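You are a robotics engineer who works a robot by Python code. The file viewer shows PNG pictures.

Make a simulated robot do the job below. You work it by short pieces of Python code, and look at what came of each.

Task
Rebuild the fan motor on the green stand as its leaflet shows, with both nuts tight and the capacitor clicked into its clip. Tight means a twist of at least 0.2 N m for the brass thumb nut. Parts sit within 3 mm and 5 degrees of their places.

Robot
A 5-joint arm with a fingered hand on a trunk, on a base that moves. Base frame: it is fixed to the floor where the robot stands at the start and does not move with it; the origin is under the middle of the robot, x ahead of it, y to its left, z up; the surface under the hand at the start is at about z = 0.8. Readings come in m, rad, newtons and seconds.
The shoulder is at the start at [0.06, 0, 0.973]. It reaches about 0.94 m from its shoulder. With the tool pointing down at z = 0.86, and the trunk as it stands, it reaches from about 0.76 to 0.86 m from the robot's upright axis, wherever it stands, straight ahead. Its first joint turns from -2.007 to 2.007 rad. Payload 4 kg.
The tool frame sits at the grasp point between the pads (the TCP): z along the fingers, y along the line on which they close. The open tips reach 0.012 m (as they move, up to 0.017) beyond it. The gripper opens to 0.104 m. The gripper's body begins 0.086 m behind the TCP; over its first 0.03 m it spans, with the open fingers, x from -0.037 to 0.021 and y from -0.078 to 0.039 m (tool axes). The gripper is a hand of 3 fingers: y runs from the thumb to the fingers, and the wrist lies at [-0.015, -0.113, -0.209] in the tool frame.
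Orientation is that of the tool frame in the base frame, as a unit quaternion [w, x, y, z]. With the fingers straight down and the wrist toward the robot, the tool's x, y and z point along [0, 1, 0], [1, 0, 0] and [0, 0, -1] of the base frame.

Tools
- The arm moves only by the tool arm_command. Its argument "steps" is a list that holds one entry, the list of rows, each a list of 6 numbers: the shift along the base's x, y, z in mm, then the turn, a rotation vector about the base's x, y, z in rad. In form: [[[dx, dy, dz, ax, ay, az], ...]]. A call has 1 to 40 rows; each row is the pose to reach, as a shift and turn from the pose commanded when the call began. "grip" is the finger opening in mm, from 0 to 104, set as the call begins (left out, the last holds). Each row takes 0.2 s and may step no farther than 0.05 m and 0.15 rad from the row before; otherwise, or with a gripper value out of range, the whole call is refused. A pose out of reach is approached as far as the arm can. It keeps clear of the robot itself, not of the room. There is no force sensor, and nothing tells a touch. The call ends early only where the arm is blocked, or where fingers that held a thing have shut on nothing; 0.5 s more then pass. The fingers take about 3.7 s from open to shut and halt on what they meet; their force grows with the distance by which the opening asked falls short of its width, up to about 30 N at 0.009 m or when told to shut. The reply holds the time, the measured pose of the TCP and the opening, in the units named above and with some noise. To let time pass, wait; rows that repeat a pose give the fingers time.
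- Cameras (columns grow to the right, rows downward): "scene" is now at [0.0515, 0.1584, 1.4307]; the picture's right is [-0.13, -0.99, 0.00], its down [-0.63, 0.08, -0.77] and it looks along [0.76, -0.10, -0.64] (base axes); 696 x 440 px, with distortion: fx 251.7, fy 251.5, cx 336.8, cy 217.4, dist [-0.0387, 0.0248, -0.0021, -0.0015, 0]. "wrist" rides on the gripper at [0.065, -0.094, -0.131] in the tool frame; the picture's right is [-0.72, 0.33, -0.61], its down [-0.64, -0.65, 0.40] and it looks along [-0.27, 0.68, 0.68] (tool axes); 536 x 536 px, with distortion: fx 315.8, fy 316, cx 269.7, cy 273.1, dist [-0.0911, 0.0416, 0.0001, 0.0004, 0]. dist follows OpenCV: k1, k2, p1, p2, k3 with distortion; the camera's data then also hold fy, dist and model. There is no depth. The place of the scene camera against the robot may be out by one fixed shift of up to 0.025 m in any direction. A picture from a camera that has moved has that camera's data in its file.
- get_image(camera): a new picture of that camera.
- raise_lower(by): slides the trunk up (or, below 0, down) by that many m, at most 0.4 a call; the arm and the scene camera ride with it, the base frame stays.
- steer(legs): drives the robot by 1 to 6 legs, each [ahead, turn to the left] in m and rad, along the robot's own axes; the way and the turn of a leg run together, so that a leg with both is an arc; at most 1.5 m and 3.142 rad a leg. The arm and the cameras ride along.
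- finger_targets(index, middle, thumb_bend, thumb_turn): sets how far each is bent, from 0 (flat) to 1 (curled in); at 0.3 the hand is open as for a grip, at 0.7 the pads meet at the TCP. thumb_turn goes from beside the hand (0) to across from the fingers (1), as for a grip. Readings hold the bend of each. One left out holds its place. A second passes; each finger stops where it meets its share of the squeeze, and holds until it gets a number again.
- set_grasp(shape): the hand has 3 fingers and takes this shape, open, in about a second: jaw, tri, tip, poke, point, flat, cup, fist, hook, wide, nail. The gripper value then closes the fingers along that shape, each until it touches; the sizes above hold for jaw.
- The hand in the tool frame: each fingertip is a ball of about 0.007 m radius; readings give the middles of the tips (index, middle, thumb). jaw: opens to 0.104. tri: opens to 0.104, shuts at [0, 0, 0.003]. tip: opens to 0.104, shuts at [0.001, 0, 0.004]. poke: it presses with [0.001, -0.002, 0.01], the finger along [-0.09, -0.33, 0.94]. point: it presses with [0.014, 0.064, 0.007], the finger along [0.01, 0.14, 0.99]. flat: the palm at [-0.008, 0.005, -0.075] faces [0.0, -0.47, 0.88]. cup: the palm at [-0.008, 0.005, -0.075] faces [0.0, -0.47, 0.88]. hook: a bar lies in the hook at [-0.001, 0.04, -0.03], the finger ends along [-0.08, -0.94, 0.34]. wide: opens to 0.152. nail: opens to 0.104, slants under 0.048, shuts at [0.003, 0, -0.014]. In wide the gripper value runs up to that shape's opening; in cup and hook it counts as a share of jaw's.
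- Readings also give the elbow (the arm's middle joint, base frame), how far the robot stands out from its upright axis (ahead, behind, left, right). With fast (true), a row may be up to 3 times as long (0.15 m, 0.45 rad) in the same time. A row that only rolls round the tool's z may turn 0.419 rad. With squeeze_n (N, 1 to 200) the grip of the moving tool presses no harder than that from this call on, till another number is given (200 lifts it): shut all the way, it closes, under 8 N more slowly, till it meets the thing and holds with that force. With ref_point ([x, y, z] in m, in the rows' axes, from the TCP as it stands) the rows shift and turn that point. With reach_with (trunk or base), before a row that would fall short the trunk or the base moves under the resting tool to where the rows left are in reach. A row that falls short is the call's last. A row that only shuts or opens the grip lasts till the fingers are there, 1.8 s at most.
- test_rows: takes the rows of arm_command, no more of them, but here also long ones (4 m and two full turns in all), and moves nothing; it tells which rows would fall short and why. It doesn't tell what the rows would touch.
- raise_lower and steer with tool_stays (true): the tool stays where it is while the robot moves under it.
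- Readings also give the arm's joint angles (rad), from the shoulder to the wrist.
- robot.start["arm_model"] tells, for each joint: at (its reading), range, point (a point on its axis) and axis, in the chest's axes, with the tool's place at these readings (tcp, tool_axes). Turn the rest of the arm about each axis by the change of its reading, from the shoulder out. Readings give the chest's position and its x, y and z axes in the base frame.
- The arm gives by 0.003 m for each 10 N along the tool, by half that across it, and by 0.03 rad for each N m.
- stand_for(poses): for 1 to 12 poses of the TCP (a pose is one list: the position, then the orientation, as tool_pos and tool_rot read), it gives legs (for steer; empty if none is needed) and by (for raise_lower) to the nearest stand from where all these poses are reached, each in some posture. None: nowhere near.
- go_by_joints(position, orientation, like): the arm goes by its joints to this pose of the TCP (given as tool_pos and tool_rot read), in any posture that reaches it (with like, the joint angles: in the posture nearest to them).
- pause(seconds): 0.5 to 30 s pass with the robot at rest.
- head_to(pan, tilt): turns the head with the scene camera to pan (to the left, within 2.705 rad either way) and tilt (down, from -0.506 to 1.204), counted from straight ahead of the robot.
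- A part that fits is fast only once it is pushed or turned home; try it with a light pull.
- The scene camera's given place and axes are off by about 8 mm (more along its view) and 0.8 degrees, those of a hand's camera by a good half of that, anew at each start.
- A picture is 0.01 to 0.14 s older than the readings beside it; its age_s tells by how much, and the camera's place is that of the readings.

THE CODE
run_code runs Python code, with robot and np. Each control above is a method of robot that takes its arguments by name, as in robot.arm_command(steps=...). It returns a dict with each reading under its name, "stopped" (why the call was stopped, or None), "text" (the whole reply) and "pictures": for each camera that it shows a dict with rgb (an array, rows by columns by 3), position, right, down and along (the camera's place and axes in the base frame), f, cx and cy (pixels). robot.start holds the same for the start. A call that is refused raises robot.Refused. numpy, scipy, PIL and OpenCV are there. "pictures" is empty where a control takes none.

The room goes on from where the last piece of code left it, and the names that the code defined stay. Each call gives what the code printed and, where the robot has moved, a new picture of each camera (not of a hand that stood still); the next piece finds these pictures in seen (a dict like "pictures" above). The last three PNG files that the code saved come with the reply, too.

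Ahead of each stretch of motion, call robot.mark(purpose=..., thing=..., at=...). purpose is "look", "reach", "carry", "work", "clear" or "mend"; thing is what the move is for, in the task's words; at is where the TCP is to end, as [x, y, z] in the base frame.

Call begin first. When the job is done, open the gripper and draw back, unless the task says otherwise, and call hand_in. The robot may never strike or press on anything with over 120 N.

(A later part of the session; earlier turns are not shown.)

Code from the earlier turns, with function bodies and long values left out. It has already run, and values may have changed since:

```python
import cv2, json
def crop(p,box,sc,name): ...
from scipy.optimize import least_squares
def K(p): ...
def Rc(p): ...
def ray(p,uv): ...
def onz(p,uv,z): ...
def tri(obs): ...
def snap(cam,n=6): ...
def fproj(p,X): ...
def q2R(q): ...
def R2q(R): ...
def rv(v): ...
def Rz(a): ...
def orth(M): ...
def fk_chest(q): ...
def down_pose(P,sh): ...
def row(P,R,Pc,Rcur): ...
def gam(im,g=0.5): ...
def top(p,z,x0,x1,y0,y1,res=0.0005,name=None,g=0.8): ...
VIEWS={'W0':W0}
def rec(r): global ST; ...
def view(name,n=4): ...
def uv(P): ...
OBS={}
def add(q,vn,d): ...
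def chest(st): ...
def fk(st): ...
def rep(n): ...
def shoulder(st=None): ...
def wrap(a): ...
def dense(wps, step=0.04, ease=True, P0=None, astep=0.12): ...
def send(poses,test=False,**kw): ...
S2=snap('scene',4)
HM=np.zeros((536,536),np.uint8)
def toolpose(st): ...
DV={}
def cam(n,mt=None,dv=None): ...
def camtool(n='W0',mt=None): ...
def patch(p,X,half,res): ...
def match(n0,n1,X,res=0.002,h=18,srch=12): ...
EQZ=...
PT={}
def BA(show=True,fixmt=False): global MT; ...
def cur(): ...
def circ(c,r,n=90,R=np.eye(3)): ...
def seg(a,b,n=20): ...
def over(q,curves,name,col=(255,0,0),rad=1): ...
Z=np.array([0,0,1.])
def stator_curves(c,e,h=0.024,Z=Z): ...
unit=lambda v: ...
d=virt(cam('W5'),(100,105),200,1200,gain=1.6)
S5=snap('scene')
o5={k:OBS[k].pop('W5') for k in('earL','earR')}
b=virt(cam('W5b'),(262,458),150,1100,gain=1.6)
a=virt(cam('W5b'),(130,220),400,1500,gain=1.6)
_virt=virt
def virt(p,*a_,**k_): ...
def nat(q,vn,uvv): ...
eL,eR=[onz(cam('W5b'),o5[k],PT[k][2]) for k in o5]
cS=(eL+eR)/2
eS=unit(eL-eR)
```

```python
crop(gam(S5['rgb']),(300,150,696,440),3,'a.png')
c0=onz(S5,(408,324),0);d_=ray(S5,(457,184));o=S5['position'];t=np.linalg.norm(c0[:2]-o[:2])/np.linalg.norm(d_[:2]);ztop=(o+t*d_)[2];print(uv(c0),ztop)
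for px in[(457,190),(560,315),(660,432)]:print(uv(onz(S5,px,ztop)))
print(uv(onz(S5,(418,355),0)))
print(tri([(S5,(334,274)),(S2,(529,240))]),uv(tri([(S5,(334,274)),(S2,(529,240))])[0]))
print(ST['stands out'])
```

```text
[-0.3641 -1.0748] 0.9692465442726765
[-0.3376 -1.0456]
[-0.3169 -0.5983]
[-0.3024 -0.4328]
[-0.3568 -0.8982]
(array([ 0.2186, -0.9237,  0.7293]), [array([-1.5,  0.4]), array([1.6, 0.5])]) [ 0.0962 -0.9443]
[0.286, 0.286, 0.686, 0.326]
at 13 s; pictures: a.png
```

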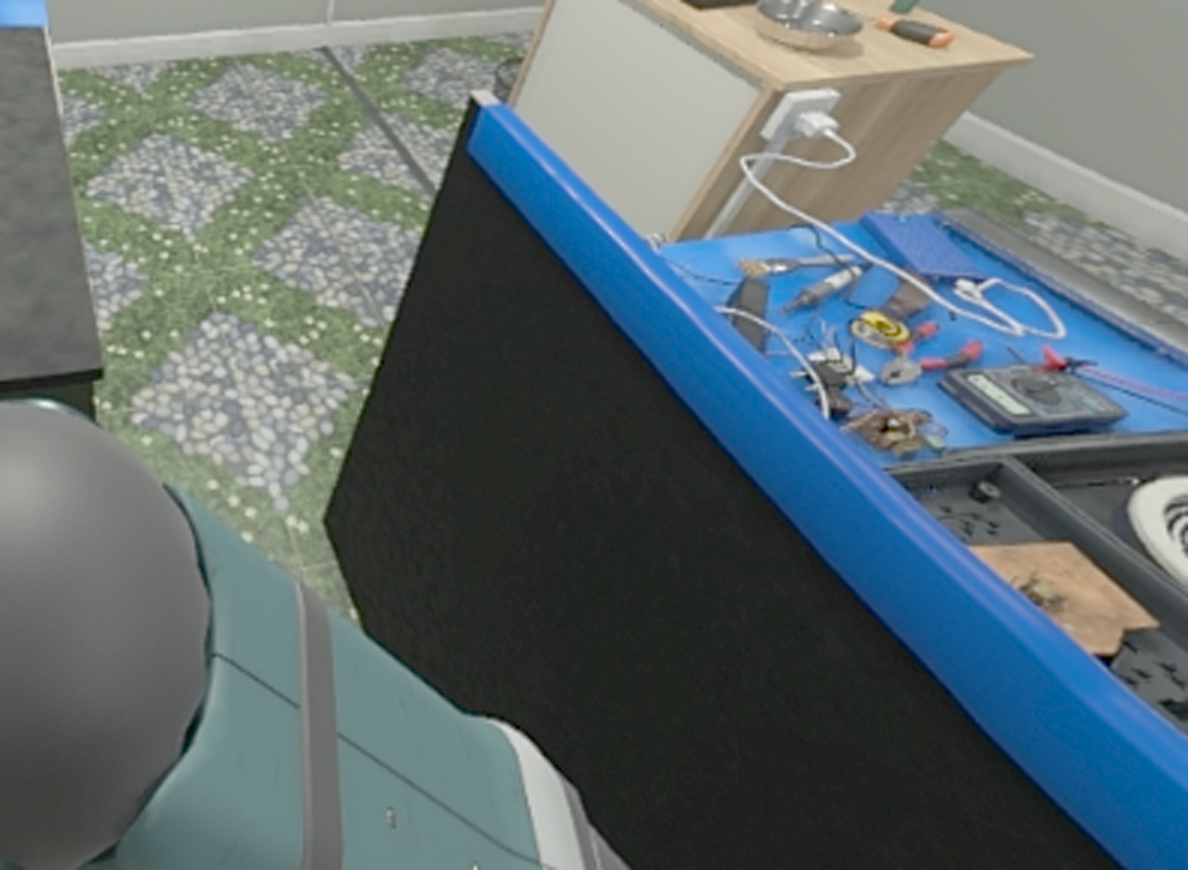

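```python
robot.mark(purpose='reach',thing='stator',at=[cS[0],cS[1],0.825])
r=rec(robot.steer(legs=[[0.10,0]]))
def view(name,n=5):
    robot.get_image(camera='wrist')
    p=snap('wrist',n); p['st']=ST; VIEWS[name]=p; return p
view('W6')
a=virt(cam('W6'),fproj(cam('W6'),cS)[0],260,1200,gain=1.6)
def stator_curves(c,e,h=0.022,Z=Z):
    R=np.array([e,np.cross(Z,e),Z]).T
    o=[circ(c,0.039,R=R),circ(c-h*Z,0.039,R=R),circ(c,0.0235,R=R)]
    for s_ in(1,-1):o+=[circ(c+s_*e*0.047,0.0033,16,R),circ(c+s_*e*0.047,0.0095,30,R),circ(c+s_*e*0.047-h*Z,0.0095,30,R)]
    return o
over(a,stator_curves(cS,eS),'a.png');
```

```text
t 14.9 stop None pos [0.6951, -0.6034, 0.87] rot [0.0, 0.764, 0.645, 0.001] w 0.0954 base [0.0567, -0.4567, -1.445] chest [0.0564, -0.4549, 0.9736] q [-1.283, 0.539, 0.0, 1.621, 0.0, 0.333, 0.007]
at 15 s; pictures: scene, wrist, a.png
```

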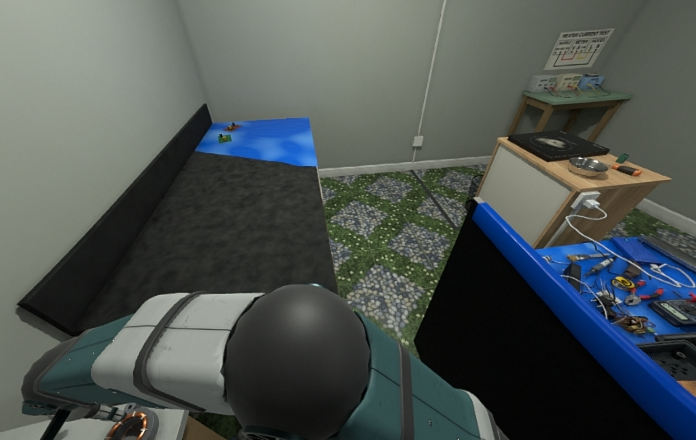

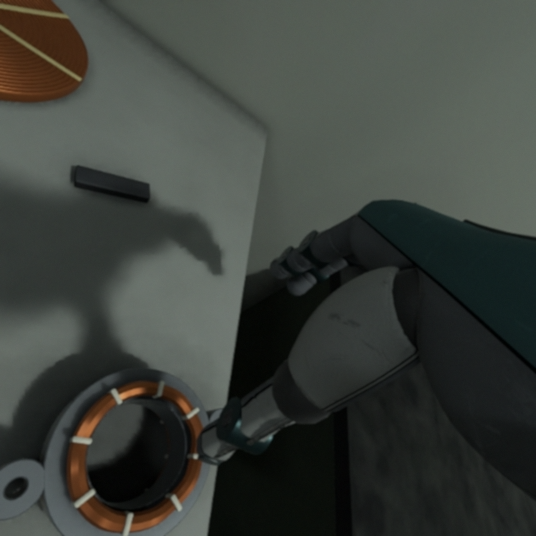

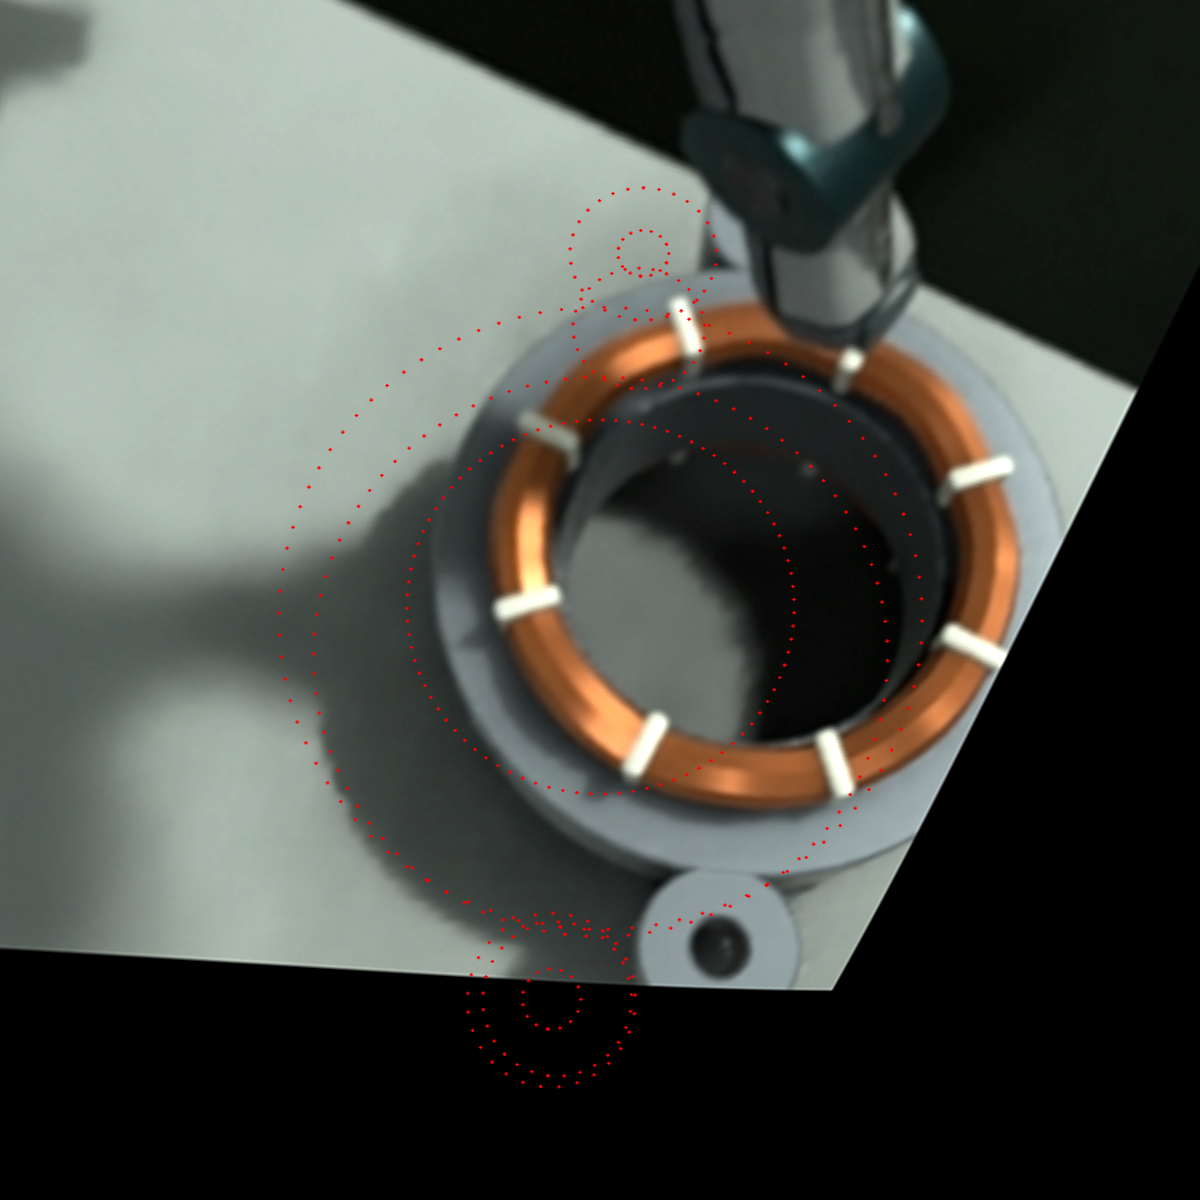

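```python
from scipy.ndimage import map_coordinates, gaussian_filter
def edges(p,X,srch=3,thr=2.5,mask=None,pol=0):
    u_=fproj(p,X);t=np.gradient(u_,axis=0);t/=np.linalg.norm(t,axis=1)[:,None]+1e-12;n=np.stack([t[:,1],-t[:,0]],1)
    ss=np.arange(-srch,srch+.01,.25);Q=u_[:,None]+ss[None,:,None]*n[:,None]
    im=p['rgb'].astype(float)
    I=0
    for o in(-1,0,1):
        Qo=Q+o*t[:,None];I=I+np.stack([map_coordinates(im[...,c],[Qo[...,1],Qo[...,0]],order=3,mode='nearest',prefilter=False) for c in range(3)],-1)/3
    G=np.gradient(I,.25,axis=1);g=np.linalg.norm(G,axis=2)/1.732
    if pol: g=g*(np.sign(G.sum(2))==pol)
    j=g.argmax(1);ok=(j>0)&(j<len(ss)-1)&(g.max(1)>thr)&(u_.min(1)>3)&(u_.max(1)<532)
    j=np.clip(j,1,len(ss)-2);i=np.arange(len(j));a_,b_,c_=g[i,j-1],g[i,j],g[i,j+1]
    d=ss[j]+.125*(a_-c_)/(a_-2*b_+c_-1e-9)
    if mask is not None: ok&=mask[np.clip(u_[:,1].astype(int),0,535),np.clip(u_[:,0].astype(int),0,535)]==0
    return ok,u_+d[:,None]*n,n
def efit(model,x0,sig,srchs=(4,2.5,1.5,1.5),mask=None,thr=2.5,extra=None):
    # model(x)-> list of (cam, curve)
    x=np.array(x0,float);sig=np.array(sig,float)
    for sr in srchs:
        E=[edges(p,X,sr,thr,p.get('mask',mask)) for p,X in model(x)]
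        def f(y):
            r=[(((fproj(p,X)-e)*n).sum(1))[ok]/0.6 for (p,X),(ok,e,n) in zip(model(y),E)]
            if extra: r.append(np.ravel(extra(y)))
            return np.concatenate(r+[(y-x0)/sig])
        so=least_squares(f,x,loss='soft_l1',x_scale=sig);x=so.x
    sd=np.sqrt(np.diag(np.linalg.inv(so.jac.T@so.jac)))
    print('efit n',sum(e[0].sum() for e in E),'med',np.round(np.median(np.abs(so.fun))*.6,2),'x',x,'sd*1e3',np.round(sd*1000,2))
    return x
eL=onz(a,(720,947),0.8293);print(eL)
p6=cam('W6');HM2=cv2.dilate(HM,np.ones((3,3)))
def m(x):
    c=np.array([x[0],x[1],0.8293]);e=np.array([-np.sin(x[2]),np.cos(x[2]),0])
    return [(p6,circ(c,x[3],120)),(p6,circ(c+0.047*e,x[4],40)),(p6,circ(c+0.047*e,x[5],30))]
c_=onz(a,(750,560),0.8293);e_=unit(eL-c_)
x=efit(m,[*(eL-0.047*e_)[:2],np.arctan2(-e_[0],e_[1]),0.039,0.0092,0.0034],[.005,.005,.1,.002,.002,.002],mask=HM2)
cS=np.array([x[0],x[1],0.8293]);eS=np.array([-np.sin(x[2]),np.cos(x[2]),0]);print(np.degrees(x[2]),uv(cS))
over(a,stator_curves(cS,eS),'a.png');print(uv(onz(a,(1130,388),0.8)),uv(onz(a,(350,3),0.8)))
print(fproj(p6,PT['bar1']),fproj(p6,PT['kB']))
```

```text
[ 0.6065 -0.5349  0.8293]
efit n 127 med 0.3 x [ 0.6314 -0.5748  0.5533  0.0387  0.0091  0.0035] sd*1e3 [0.06 0.06 1.83 0.05 0.06 0.04]
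31.70461059134632 [ 0.5509 -0.6523]
[ 0.5158 -0.7123] [ 0.6516 -0.7109]
[[112.7147 181.9352]] [[80.0866 79.0755]]
at 15 s; pictures: a.png
```

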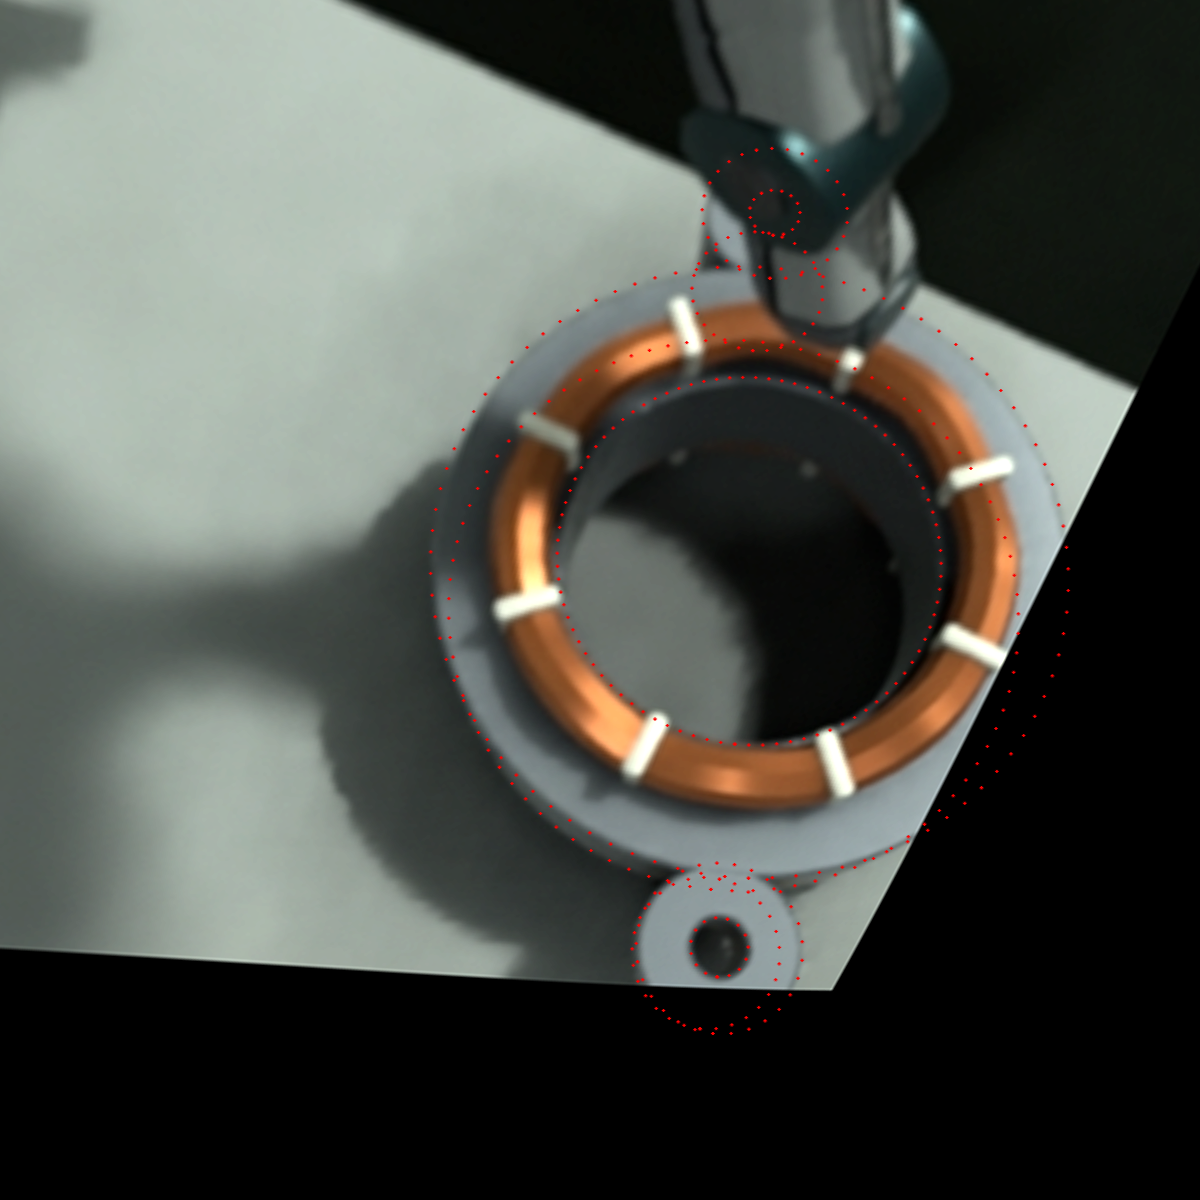

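```python
robot.mark(purpose='reach',thing='stator',at=[cS[0],cS[1],0.825])
send(dense([[cS[0],cS[1],0.86]]))
view('W7')
a=virt(cam('W7'),fproj(cam('W7'),cS)[0],220,1200,gain=1.6)
over(a,stator_curves(cS,eS),'a.png');
```

```text
t 16.2 stop None pos [0.6306, -0.5748, 0.8617] rot [-0.001, 0.752, 0.659, -0.001] w 0.0954 base [0.0567, -0.4566, -1.443] chest [0.0563, -0.4549, 0.9735] q [-1.312, 0.387, 0.0, 1.892, 0.0, 0.218, 0.0]
  err [-1.0656 -0.0598  0.4647] [ 0.0001  0.0016 -0.0007] bend [0.33, 0.33, 0.33, 0.98]
at 16 s; pictures: scene, wrist, a.png
```

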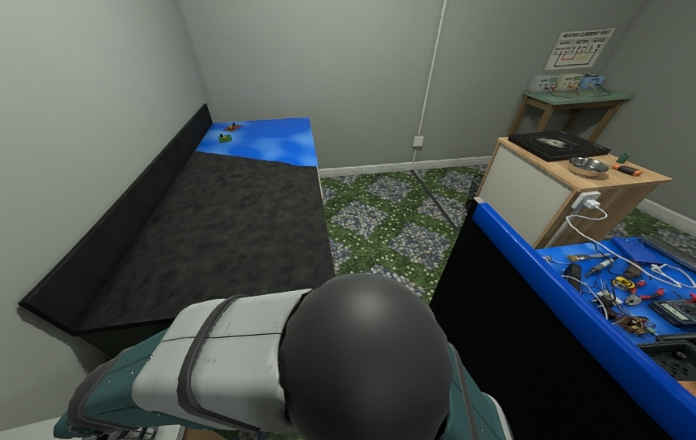

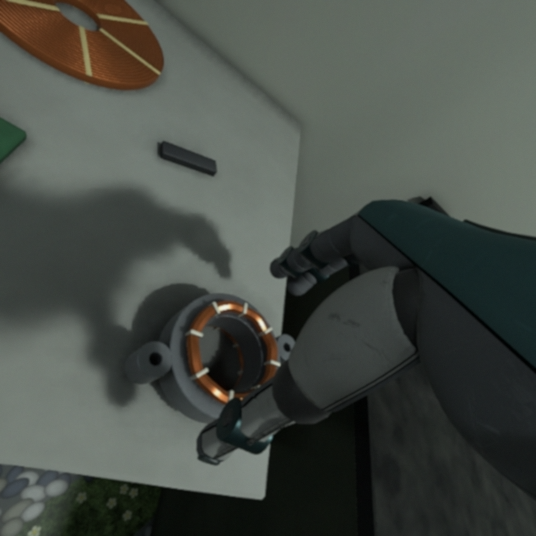

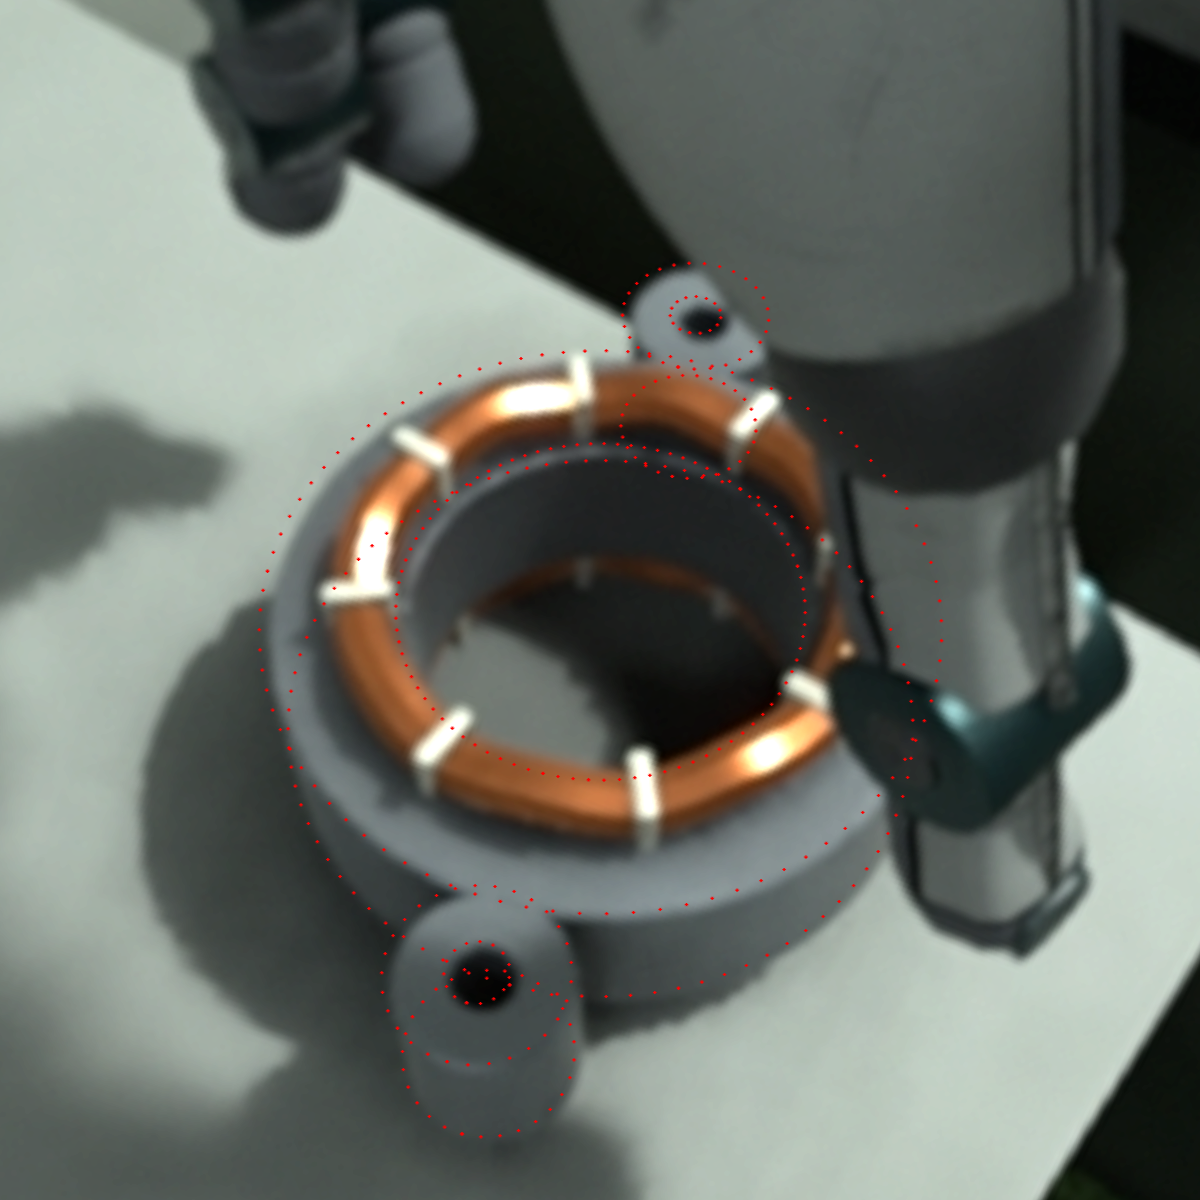

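```python
add(a,'W7',dict(eL2=(483,978),eR2=(702,321)))
OBS['eL2']['W6']=fproj(p6,cS+0.047*eS)[0];EQZ.append(['eL2','eR2','earL'])
eL,eR=onz(a,(483,978),0.8288),onz(a,(702,321),0.8288);print(np.linalg.norm(eL-eR),(eL+eR)/2)
cS=(eL+eR)/2;eS=unit(eL-eR);print(np.degrees(np.arctan2(-eS[0],eS[1])))
P,R=cur();g=cS+R[:,0]*0.0012+R[:,1]*0.0005;g[2]=0.8258
send(dense([g],0.02))
view('W8');print(R.T@(cS-cur()[0]))
send([cur()]*2,grip=60)
view('W9');print(ST['fingertips'])
ims=[]
for n in('W8','W9'):
    a=virt(cam(n),fproj(cam(n),cS)[0],260,1100,gain=1.6);over(a,stator_curves(cS,eS),n+'.png');ims.append(a)
```

```text
0.09379151244604961 [ 0.6304 -0.575   0.8288]
31.517698394430553
t 17.4 stop None pos [0.6334, -0.5725, 0.826] rot [-0.001, 0.753, 0.659, 0.0] w 0.0954 base [0.0567, -0.4566, -1.443] chest [0.0565, -0.4549, 0.9736] q [-1.314, 0.454, 0.0, 1.909, 0.0, 0.134, 0.003]
  err [ 1.4616  0.2792 -0.8689] [ 0.0018  0.0012 -0.0029] bend [0.33, 0.33, 0.33, 0.98]
[-0.0017 -0.0019 -0.0039]
t 19.1 stop None pos [0.633, -0.5721, 0.826] rot [0.0, 0.753, 0.659, 0.0] w 0.0715 base [0.0567, -0.4566, -1.443] chest [0.0563, -0.4549, 0.9735] q [-1.316, 0.452, 0.0, 1.911, 0.0, 0.131, 0.003]
  err [-0.1019  0.9492  0.5385] [-0.0006 -0.0028  0.0016] bend [0.42, 0.43, 0.45, 0.99]
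[[0.0058, 0.0422, 0.0049], [-0.0119, 0.0418, 0.0037], [-0.0002, -0.0419, 0.0033]]
at 19 s; pictures: scene, wrist, W8.png, W9.png
```

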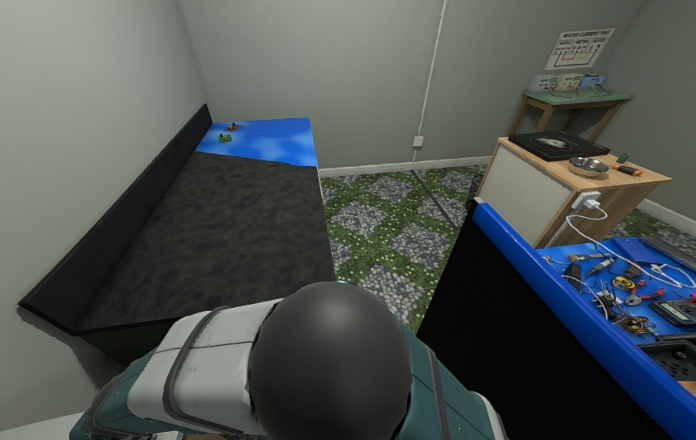

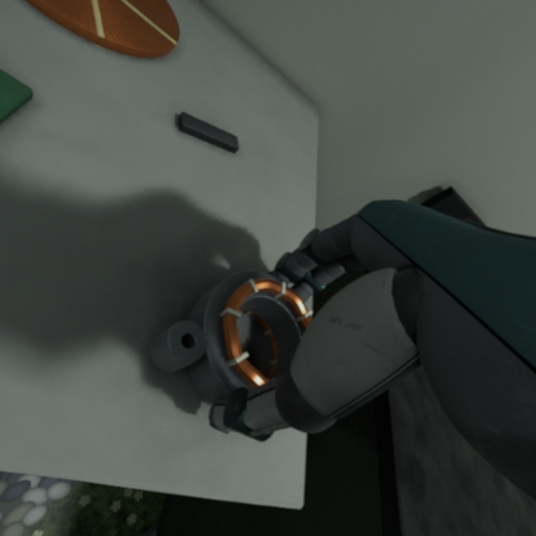

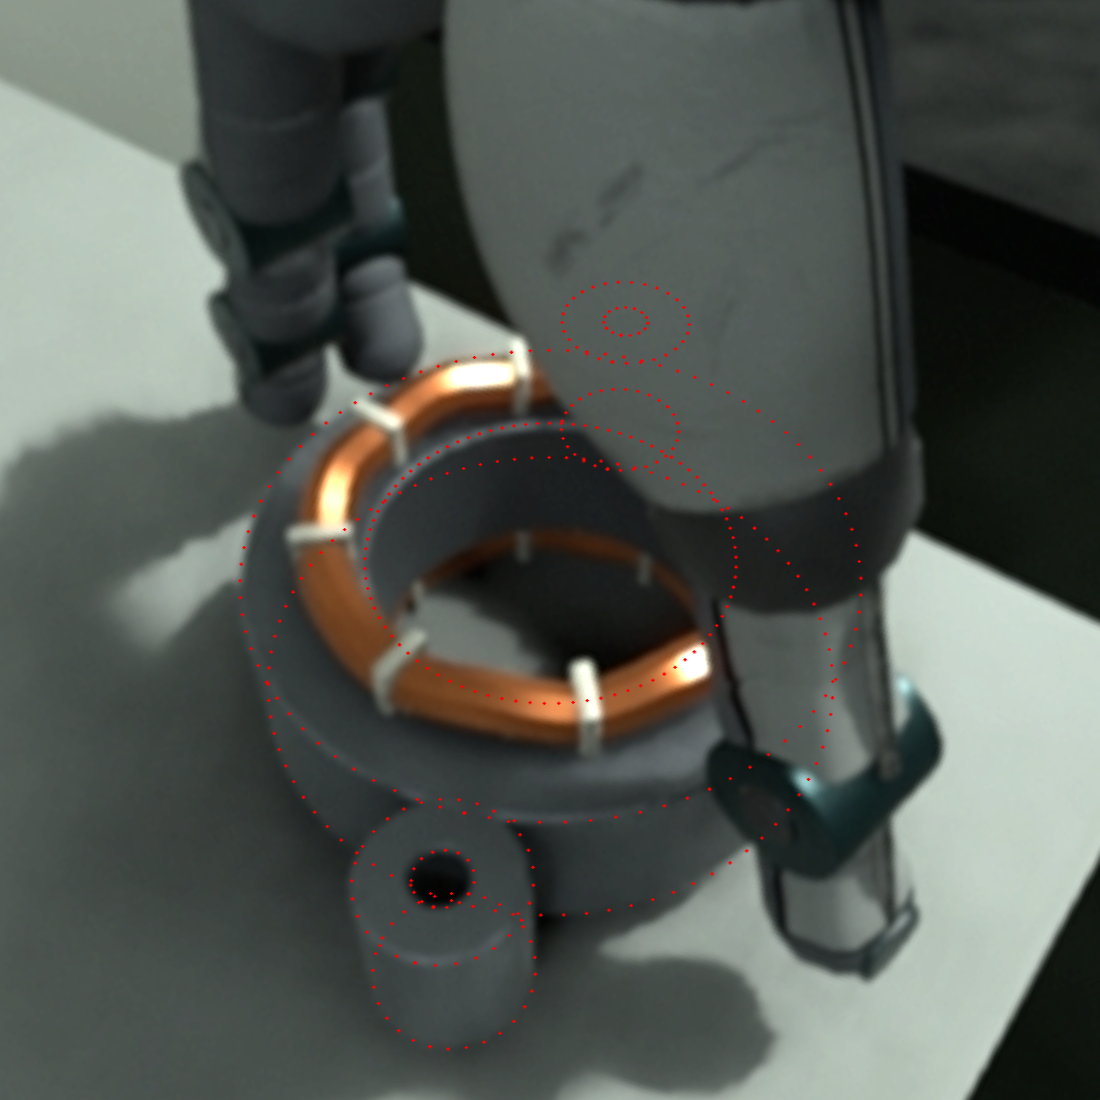

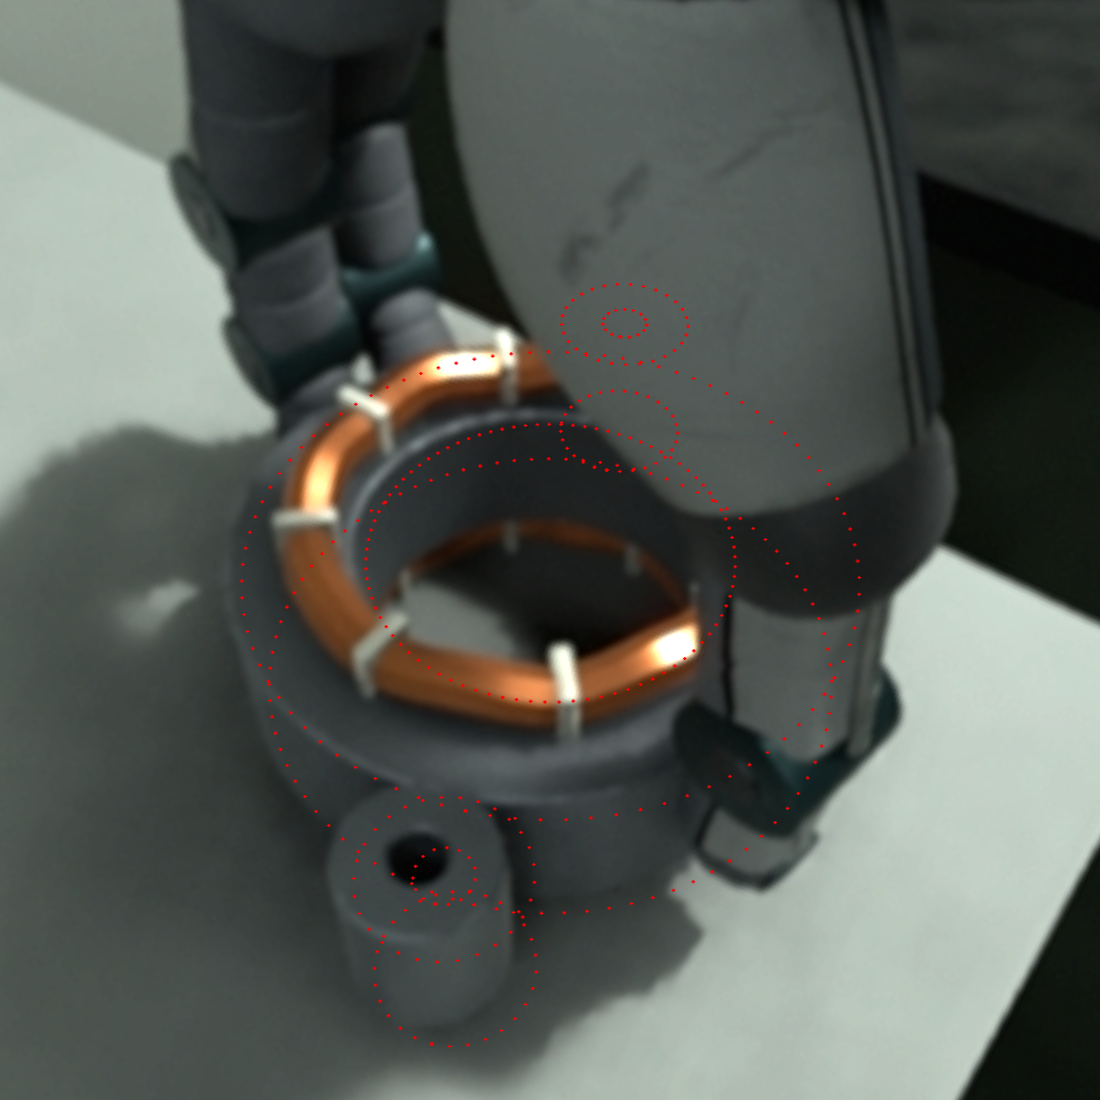

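```python
a8=ims[0]
add(a8,'W8',dict(eL2=(440,879)))
cM=(PT['sLt']+PT['sRt'])/2
robot.mark(purpose='carry',thing='stator',at=[cM[0],cM[1],0.87])
P,R=cur();send(dense([[P[0],P[1],0.955]],0.035))
view('W10',8);print(ST['fingertips'])
def totool(n,X): p=cam(n);return (np.array(X)-p['P'])@p['R']
cT=totool('W8',cS)
a=virt(camtool('W10'),fproj(camtool('W10'),cT+[0.01,0,0.005])[0],190,1300,up=-Z,gain=1.7,name='a.png')
b=virt(camtool('W8'),fproj(camtool('W10'),cT+[0.01,0,0.005])[0],190,1300,up=-Z,gain=1.7,name='b.png')
```

```text
t 21.4 stop None pos [0.6306, -0.5736, 0.9557] rot [0.0, 0.751, 0.66, -0.003] w 0.0692 base [0.0567, -0.4566, -1.443] chest [0.0567, -0.455, 0.9735] q [-1.316, 0.258, 0.0, 1.775, 0.0, 0.464, -0.005]
  err [-1.3738 -0.5227  0.79  ] [-0.003   0.0025  0.0022] bend [0.43, 0.43, 0.45, 1.0]
[[0.0061, 0.042, 0.0046], [-0.0115, 0.0421, 0.0042], [-0.0013, -0.042, 0.0034]]
at 21 s; pictures: scene, wrist, a.png, b.png
```

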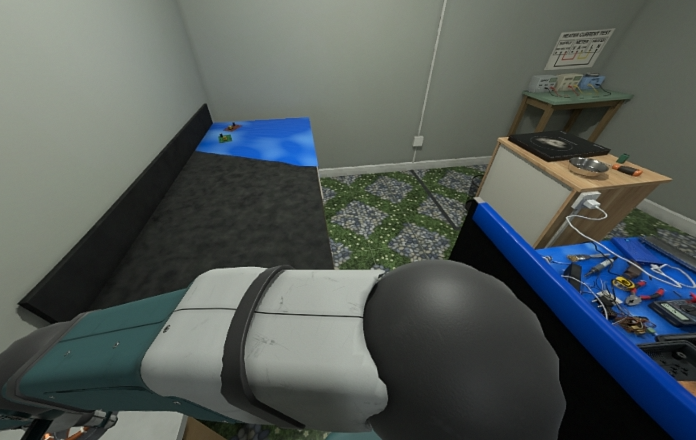

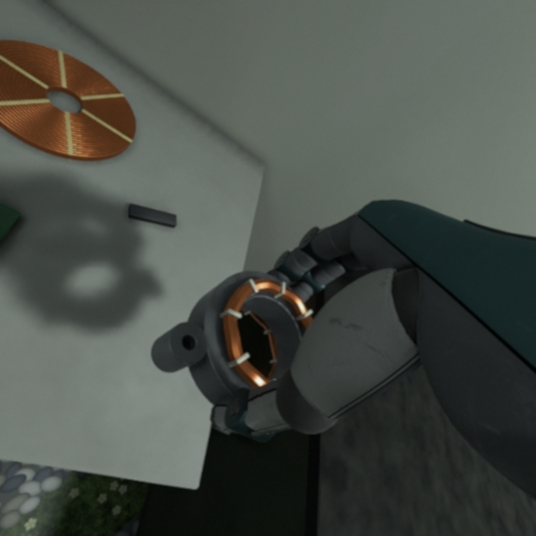

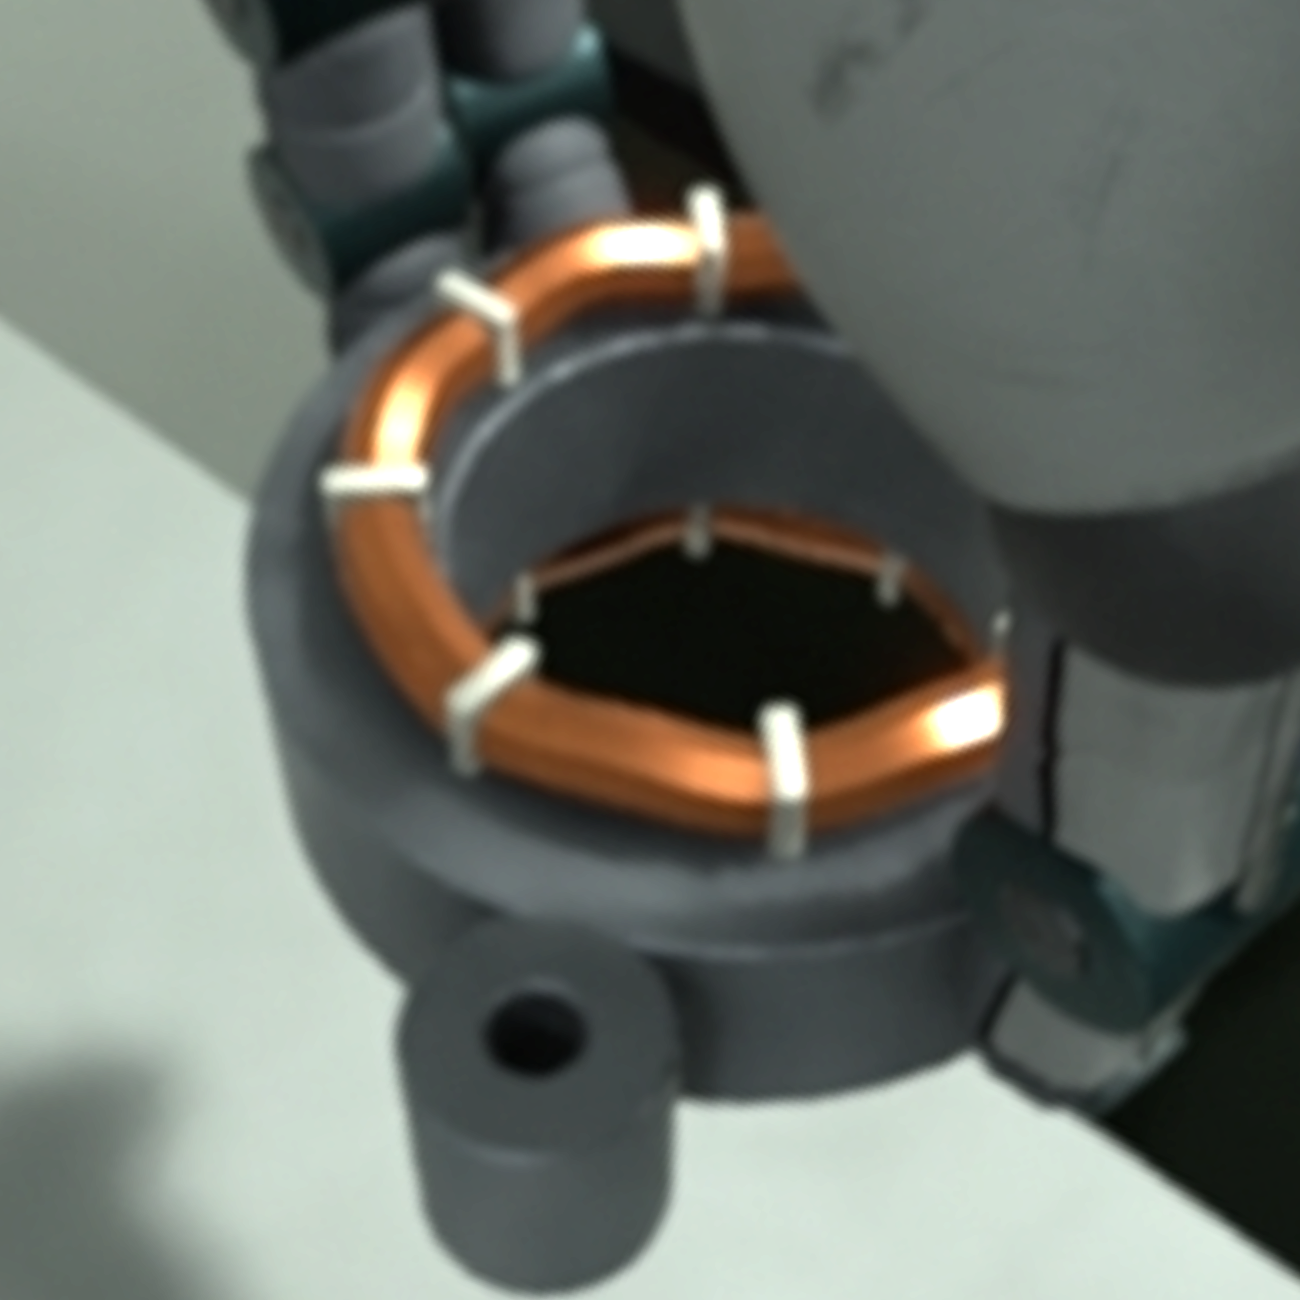

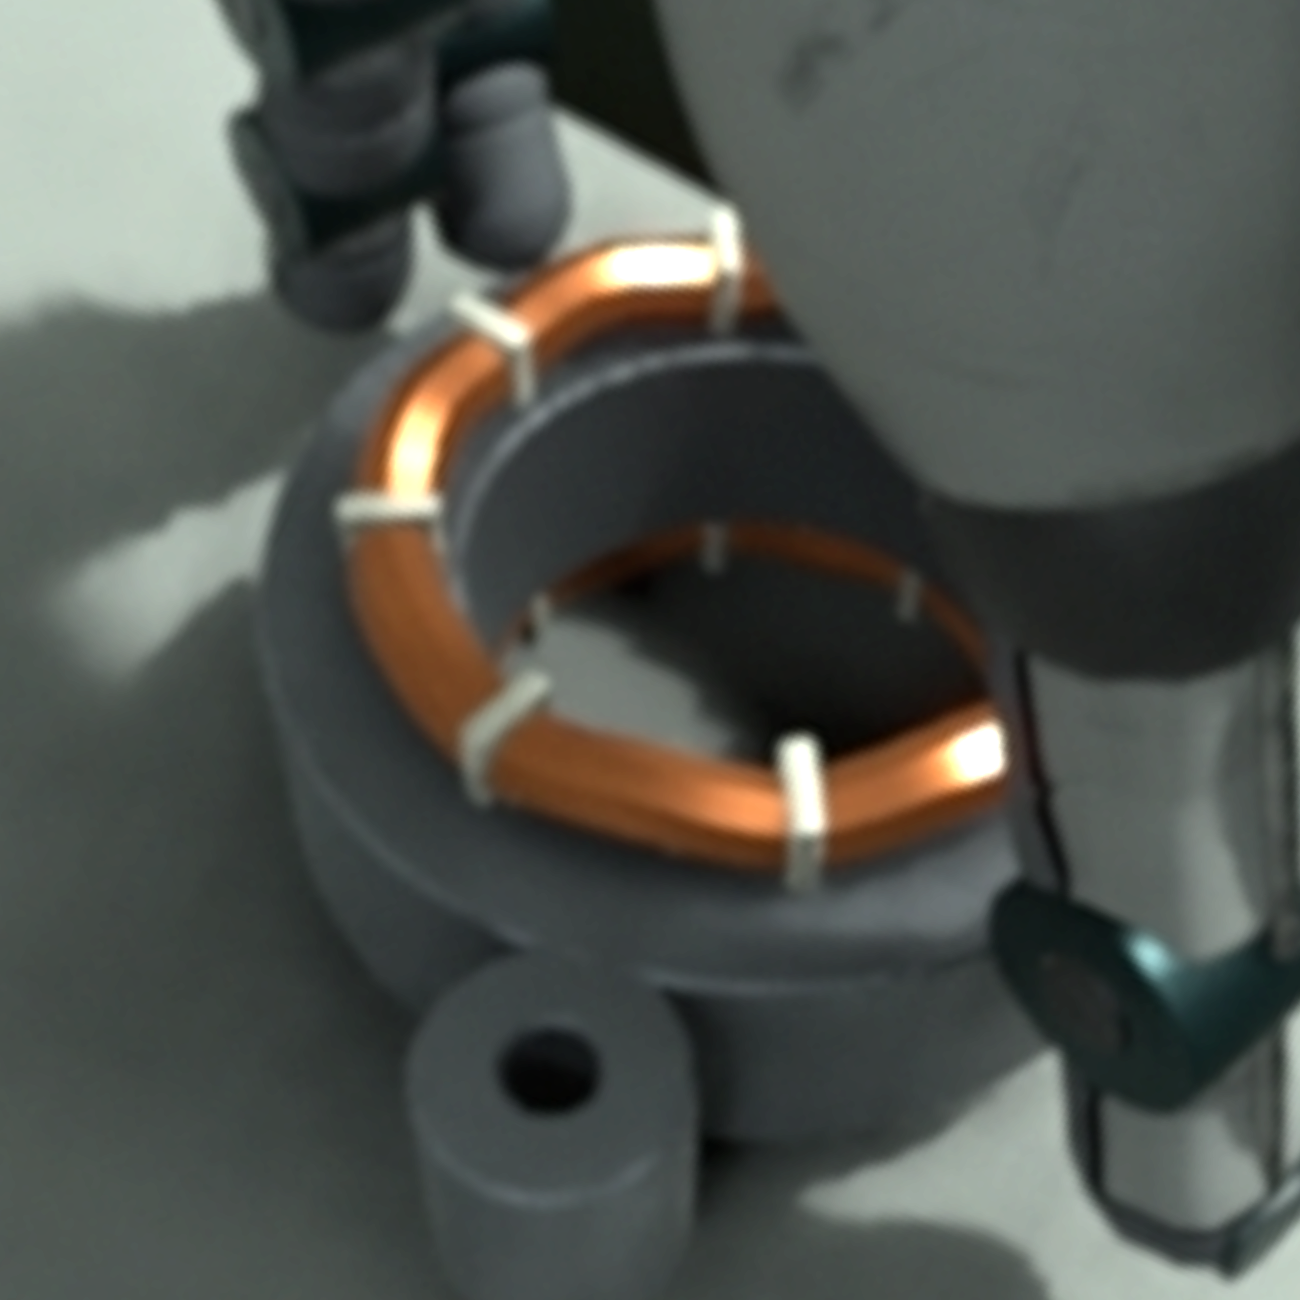

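```python
def track(q0,q1,u0,u1,h=60,sr=20):
    g=lambda q:(lambda I:gaussian_filter(I,3)-gaussian_filter(I,25))(np.log(q['rgb'][...,2].astype(np.float32)+25))
    for q in(q0,q1):
        if 'g' not in q:q['g']=np.pad(g(q),200,mode='edge')
    x0,y0=np.array(u0,int)+200;x1,y1=np.array(u1,int)+200
    m=cv2.matchTemplate(q1['g'][y1-h-sr:y1+h+sr+1,x1-h-sr:x1+h+sr+1],q0['g'][y0-h:y0+h+1,x0-h:x0+h+1],cv2.TM_CCOEFF_NORMED)
    i,j=np.unravel_index(m.argmax(),m.shape);return np.array([x1-200+j-sr,y1-200+i-sr],float),m.max()
def arc(c,r,a0,a1,n=30,R=np.eye(3)):
    t=np.radians(np.linspace(a0,a1,n));return np.array(c)+np.stack([r*np.cos(t),r*np.sin(t),0*t],1)@R.T
def sil(p,c0,c1,r,n=15):
    ax=unit(c1-c0);v=p['position']-c0;v=v-ax*(v@ax);d=np.linalg.norm(v);v/=d;w=np.cross(ax,v);ca=r/d;sa=np.sqrt(1-ca*ca)
    return [seg(c0+r*(ca*v+s_*sa*w),c1+r*(ca*v+s_*sa*w),n) for s_ in(1,-1)]
def farc(p,c,r,ax,half=80,n=30,back=False):
    v=p['position']-c;v=unit(v-ax*(v@ax))*(-1 if back else 1);return arc(c,r,-half,half,n,np.array([v,np.cross(ax,v),ax]).T)
# refine the pose on the table from W6,W7,W8
BA(False);print(PT['eL2'],PT['eR2'],np.linalg.norm(PT['eL2']-PT['eR2']),{n:np.round(DV[n]*1000,1) for n in('W6','W7','W8')})
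cS=(PT['eL2']+PT['eR2'])/2;eS=unit(PT['eL2']-PT['eR2']);RS=np.array([eS,np.cross(Z,eS),Z]).T;RS=orth(RS)
feats=[((725,240),.0075),((490,323),.0075),((390,509),.0075),((508,712),.0075),((803,785),.0075),((550,1070),0),((714,548),-.027),((908,597),-.027)]
FO=np.array([(onz(cam('W8'),nat(b,0,u_),cS[2]+dz)-cS)@RS for u_,dz in feats]);print(np.c_[np.hypot(FO[:,0],FO[:,1]),np.degrees(np.arctan2(FO[:,1],FO[:,0]))])
B8=b
cT=totool('W8',cS);RT=cam('W8')['R'].T@RS
def fit_stator(n,x0=np.zeros(6),off=(-16,-28)):
    ct=camtool(n);a=virt(ct,fproj(ct,cT+[0.01,0,0.005])[0],190,1300,up=-Z,gain=1.7)
    tr=[track(B8,a,u_,np.array(u_)+off,h=60 if dz>=0 else 35) for u_,dz in feats];print([(t[0]-f_[0]).tolist()+[round(float(t[1]),2)] for t,f_ in zip(tr,feats)])
    UU=np.array([nat(a,0,t[0]) for t in tr]);ww=np.array([1 if f_[1]>=0 else .4 for f_ in feats])[:,None]
    ex=lambda x:(fproj(ct,cT+x[:3]+FO@(rv(x[3:6])@RT).T)-UU)*ww/0.12
    x1=least_squares(lambda x:ex(x).ravel(),x0).x;print('pts only',x1*1000,np.round(ex(x1)*.12,2).ravel())
    def m(x):
        c=cT+x[:3];R=rv(x[3:6])@RT;e=R[:,0];z=R[:,2];h=x[6];E=c+0.047*e
        o=sil(ct,c-.003*z,c-.02*z,x[7])+sil(ct,E-.004*z,E-.02*z,x[8])+[farc(ct,E-h*z,x[8],z),circ(E,0.0035,24,R),arc(c-h*z,x[7],-62,-25,20,R),arc(c-h*z,x[7],17,48,20,R),arc(c,x[7],-95,-65,15,R)]
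        return [(ct,k) for k in o]
    x=efit(m,np.r_[x1,0.022,0.0385,0.009],[.01]*3+[.2]*3+[.002,.0003,.0003],mask=HM,extra=ex,srchs=(2.5,2,1.5))
    over(a,[k for _,k in m(x)],'a.png');return x
xs=fit_stator('W10')
```

```text
mount [ 1.3376  2.6767  0.8728 -3.9071 -2.0944  7.1028] sd [0.4841 0.5182 0.7461 1.8263 1.3163 1.3382] rms 0.4546702123039247
[ 0.6062 -0.535   0.8286] [ 0.6552 -0.615   0.8286] 0.0938675001804994 {'W6': array([-0.3, -0. ,  0. ,  0. ,  0.1,  0.1]), 'W7': array([ 0.2,  0.1,  0. ,  0. , -0. , -0.1]), 'W8': array([ 0.1, -0.1,  0.1,  0. ,  0. , -0. ])}
[[   0.0291 -158.2128]
 [   0.0283 -113.5348]
 [   0.0278  -68.5726]
 [   0.0275  -22.8896]
 [   0.0271   22.9291]
 [   0.0469   -0.1382]
 [   0.025  -157.0839]
 [   0.0247  157.7107]]
[[-11.0, -24.0, 0.72], [-11.0, -25.0, 0.94], [-10.0, -29.0, 0.98], [-17.0, -27.0, 0.71], [-15.0, -35.0, 0.99], [-12.0, -39.0, 0.98], [-13.0, -17.0, 0.69], [-15.0, -19.0, 0.7]]
pts only [-0.2028  2.6583 -0.3639  2.6475  1.232  -3.03  ] [-0.24 -0.12 -0.11  0.02 -0.23 -0.08  0.93  0.23 -0.19  0.03 -0.37 -0.12  0.3   0.    0.26  0.07]
efit n 151 med 0.09 x [-0.0003  0.0028 -0.0001  0.0014  0.006  -0.0034  0.0212  0.0388  0.0093] sd*1e3 [0.09 0.15 0.2  2.5  2.6  1.09 0.21 0.07 0.06]
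at 21 s; pictures: a.png
```

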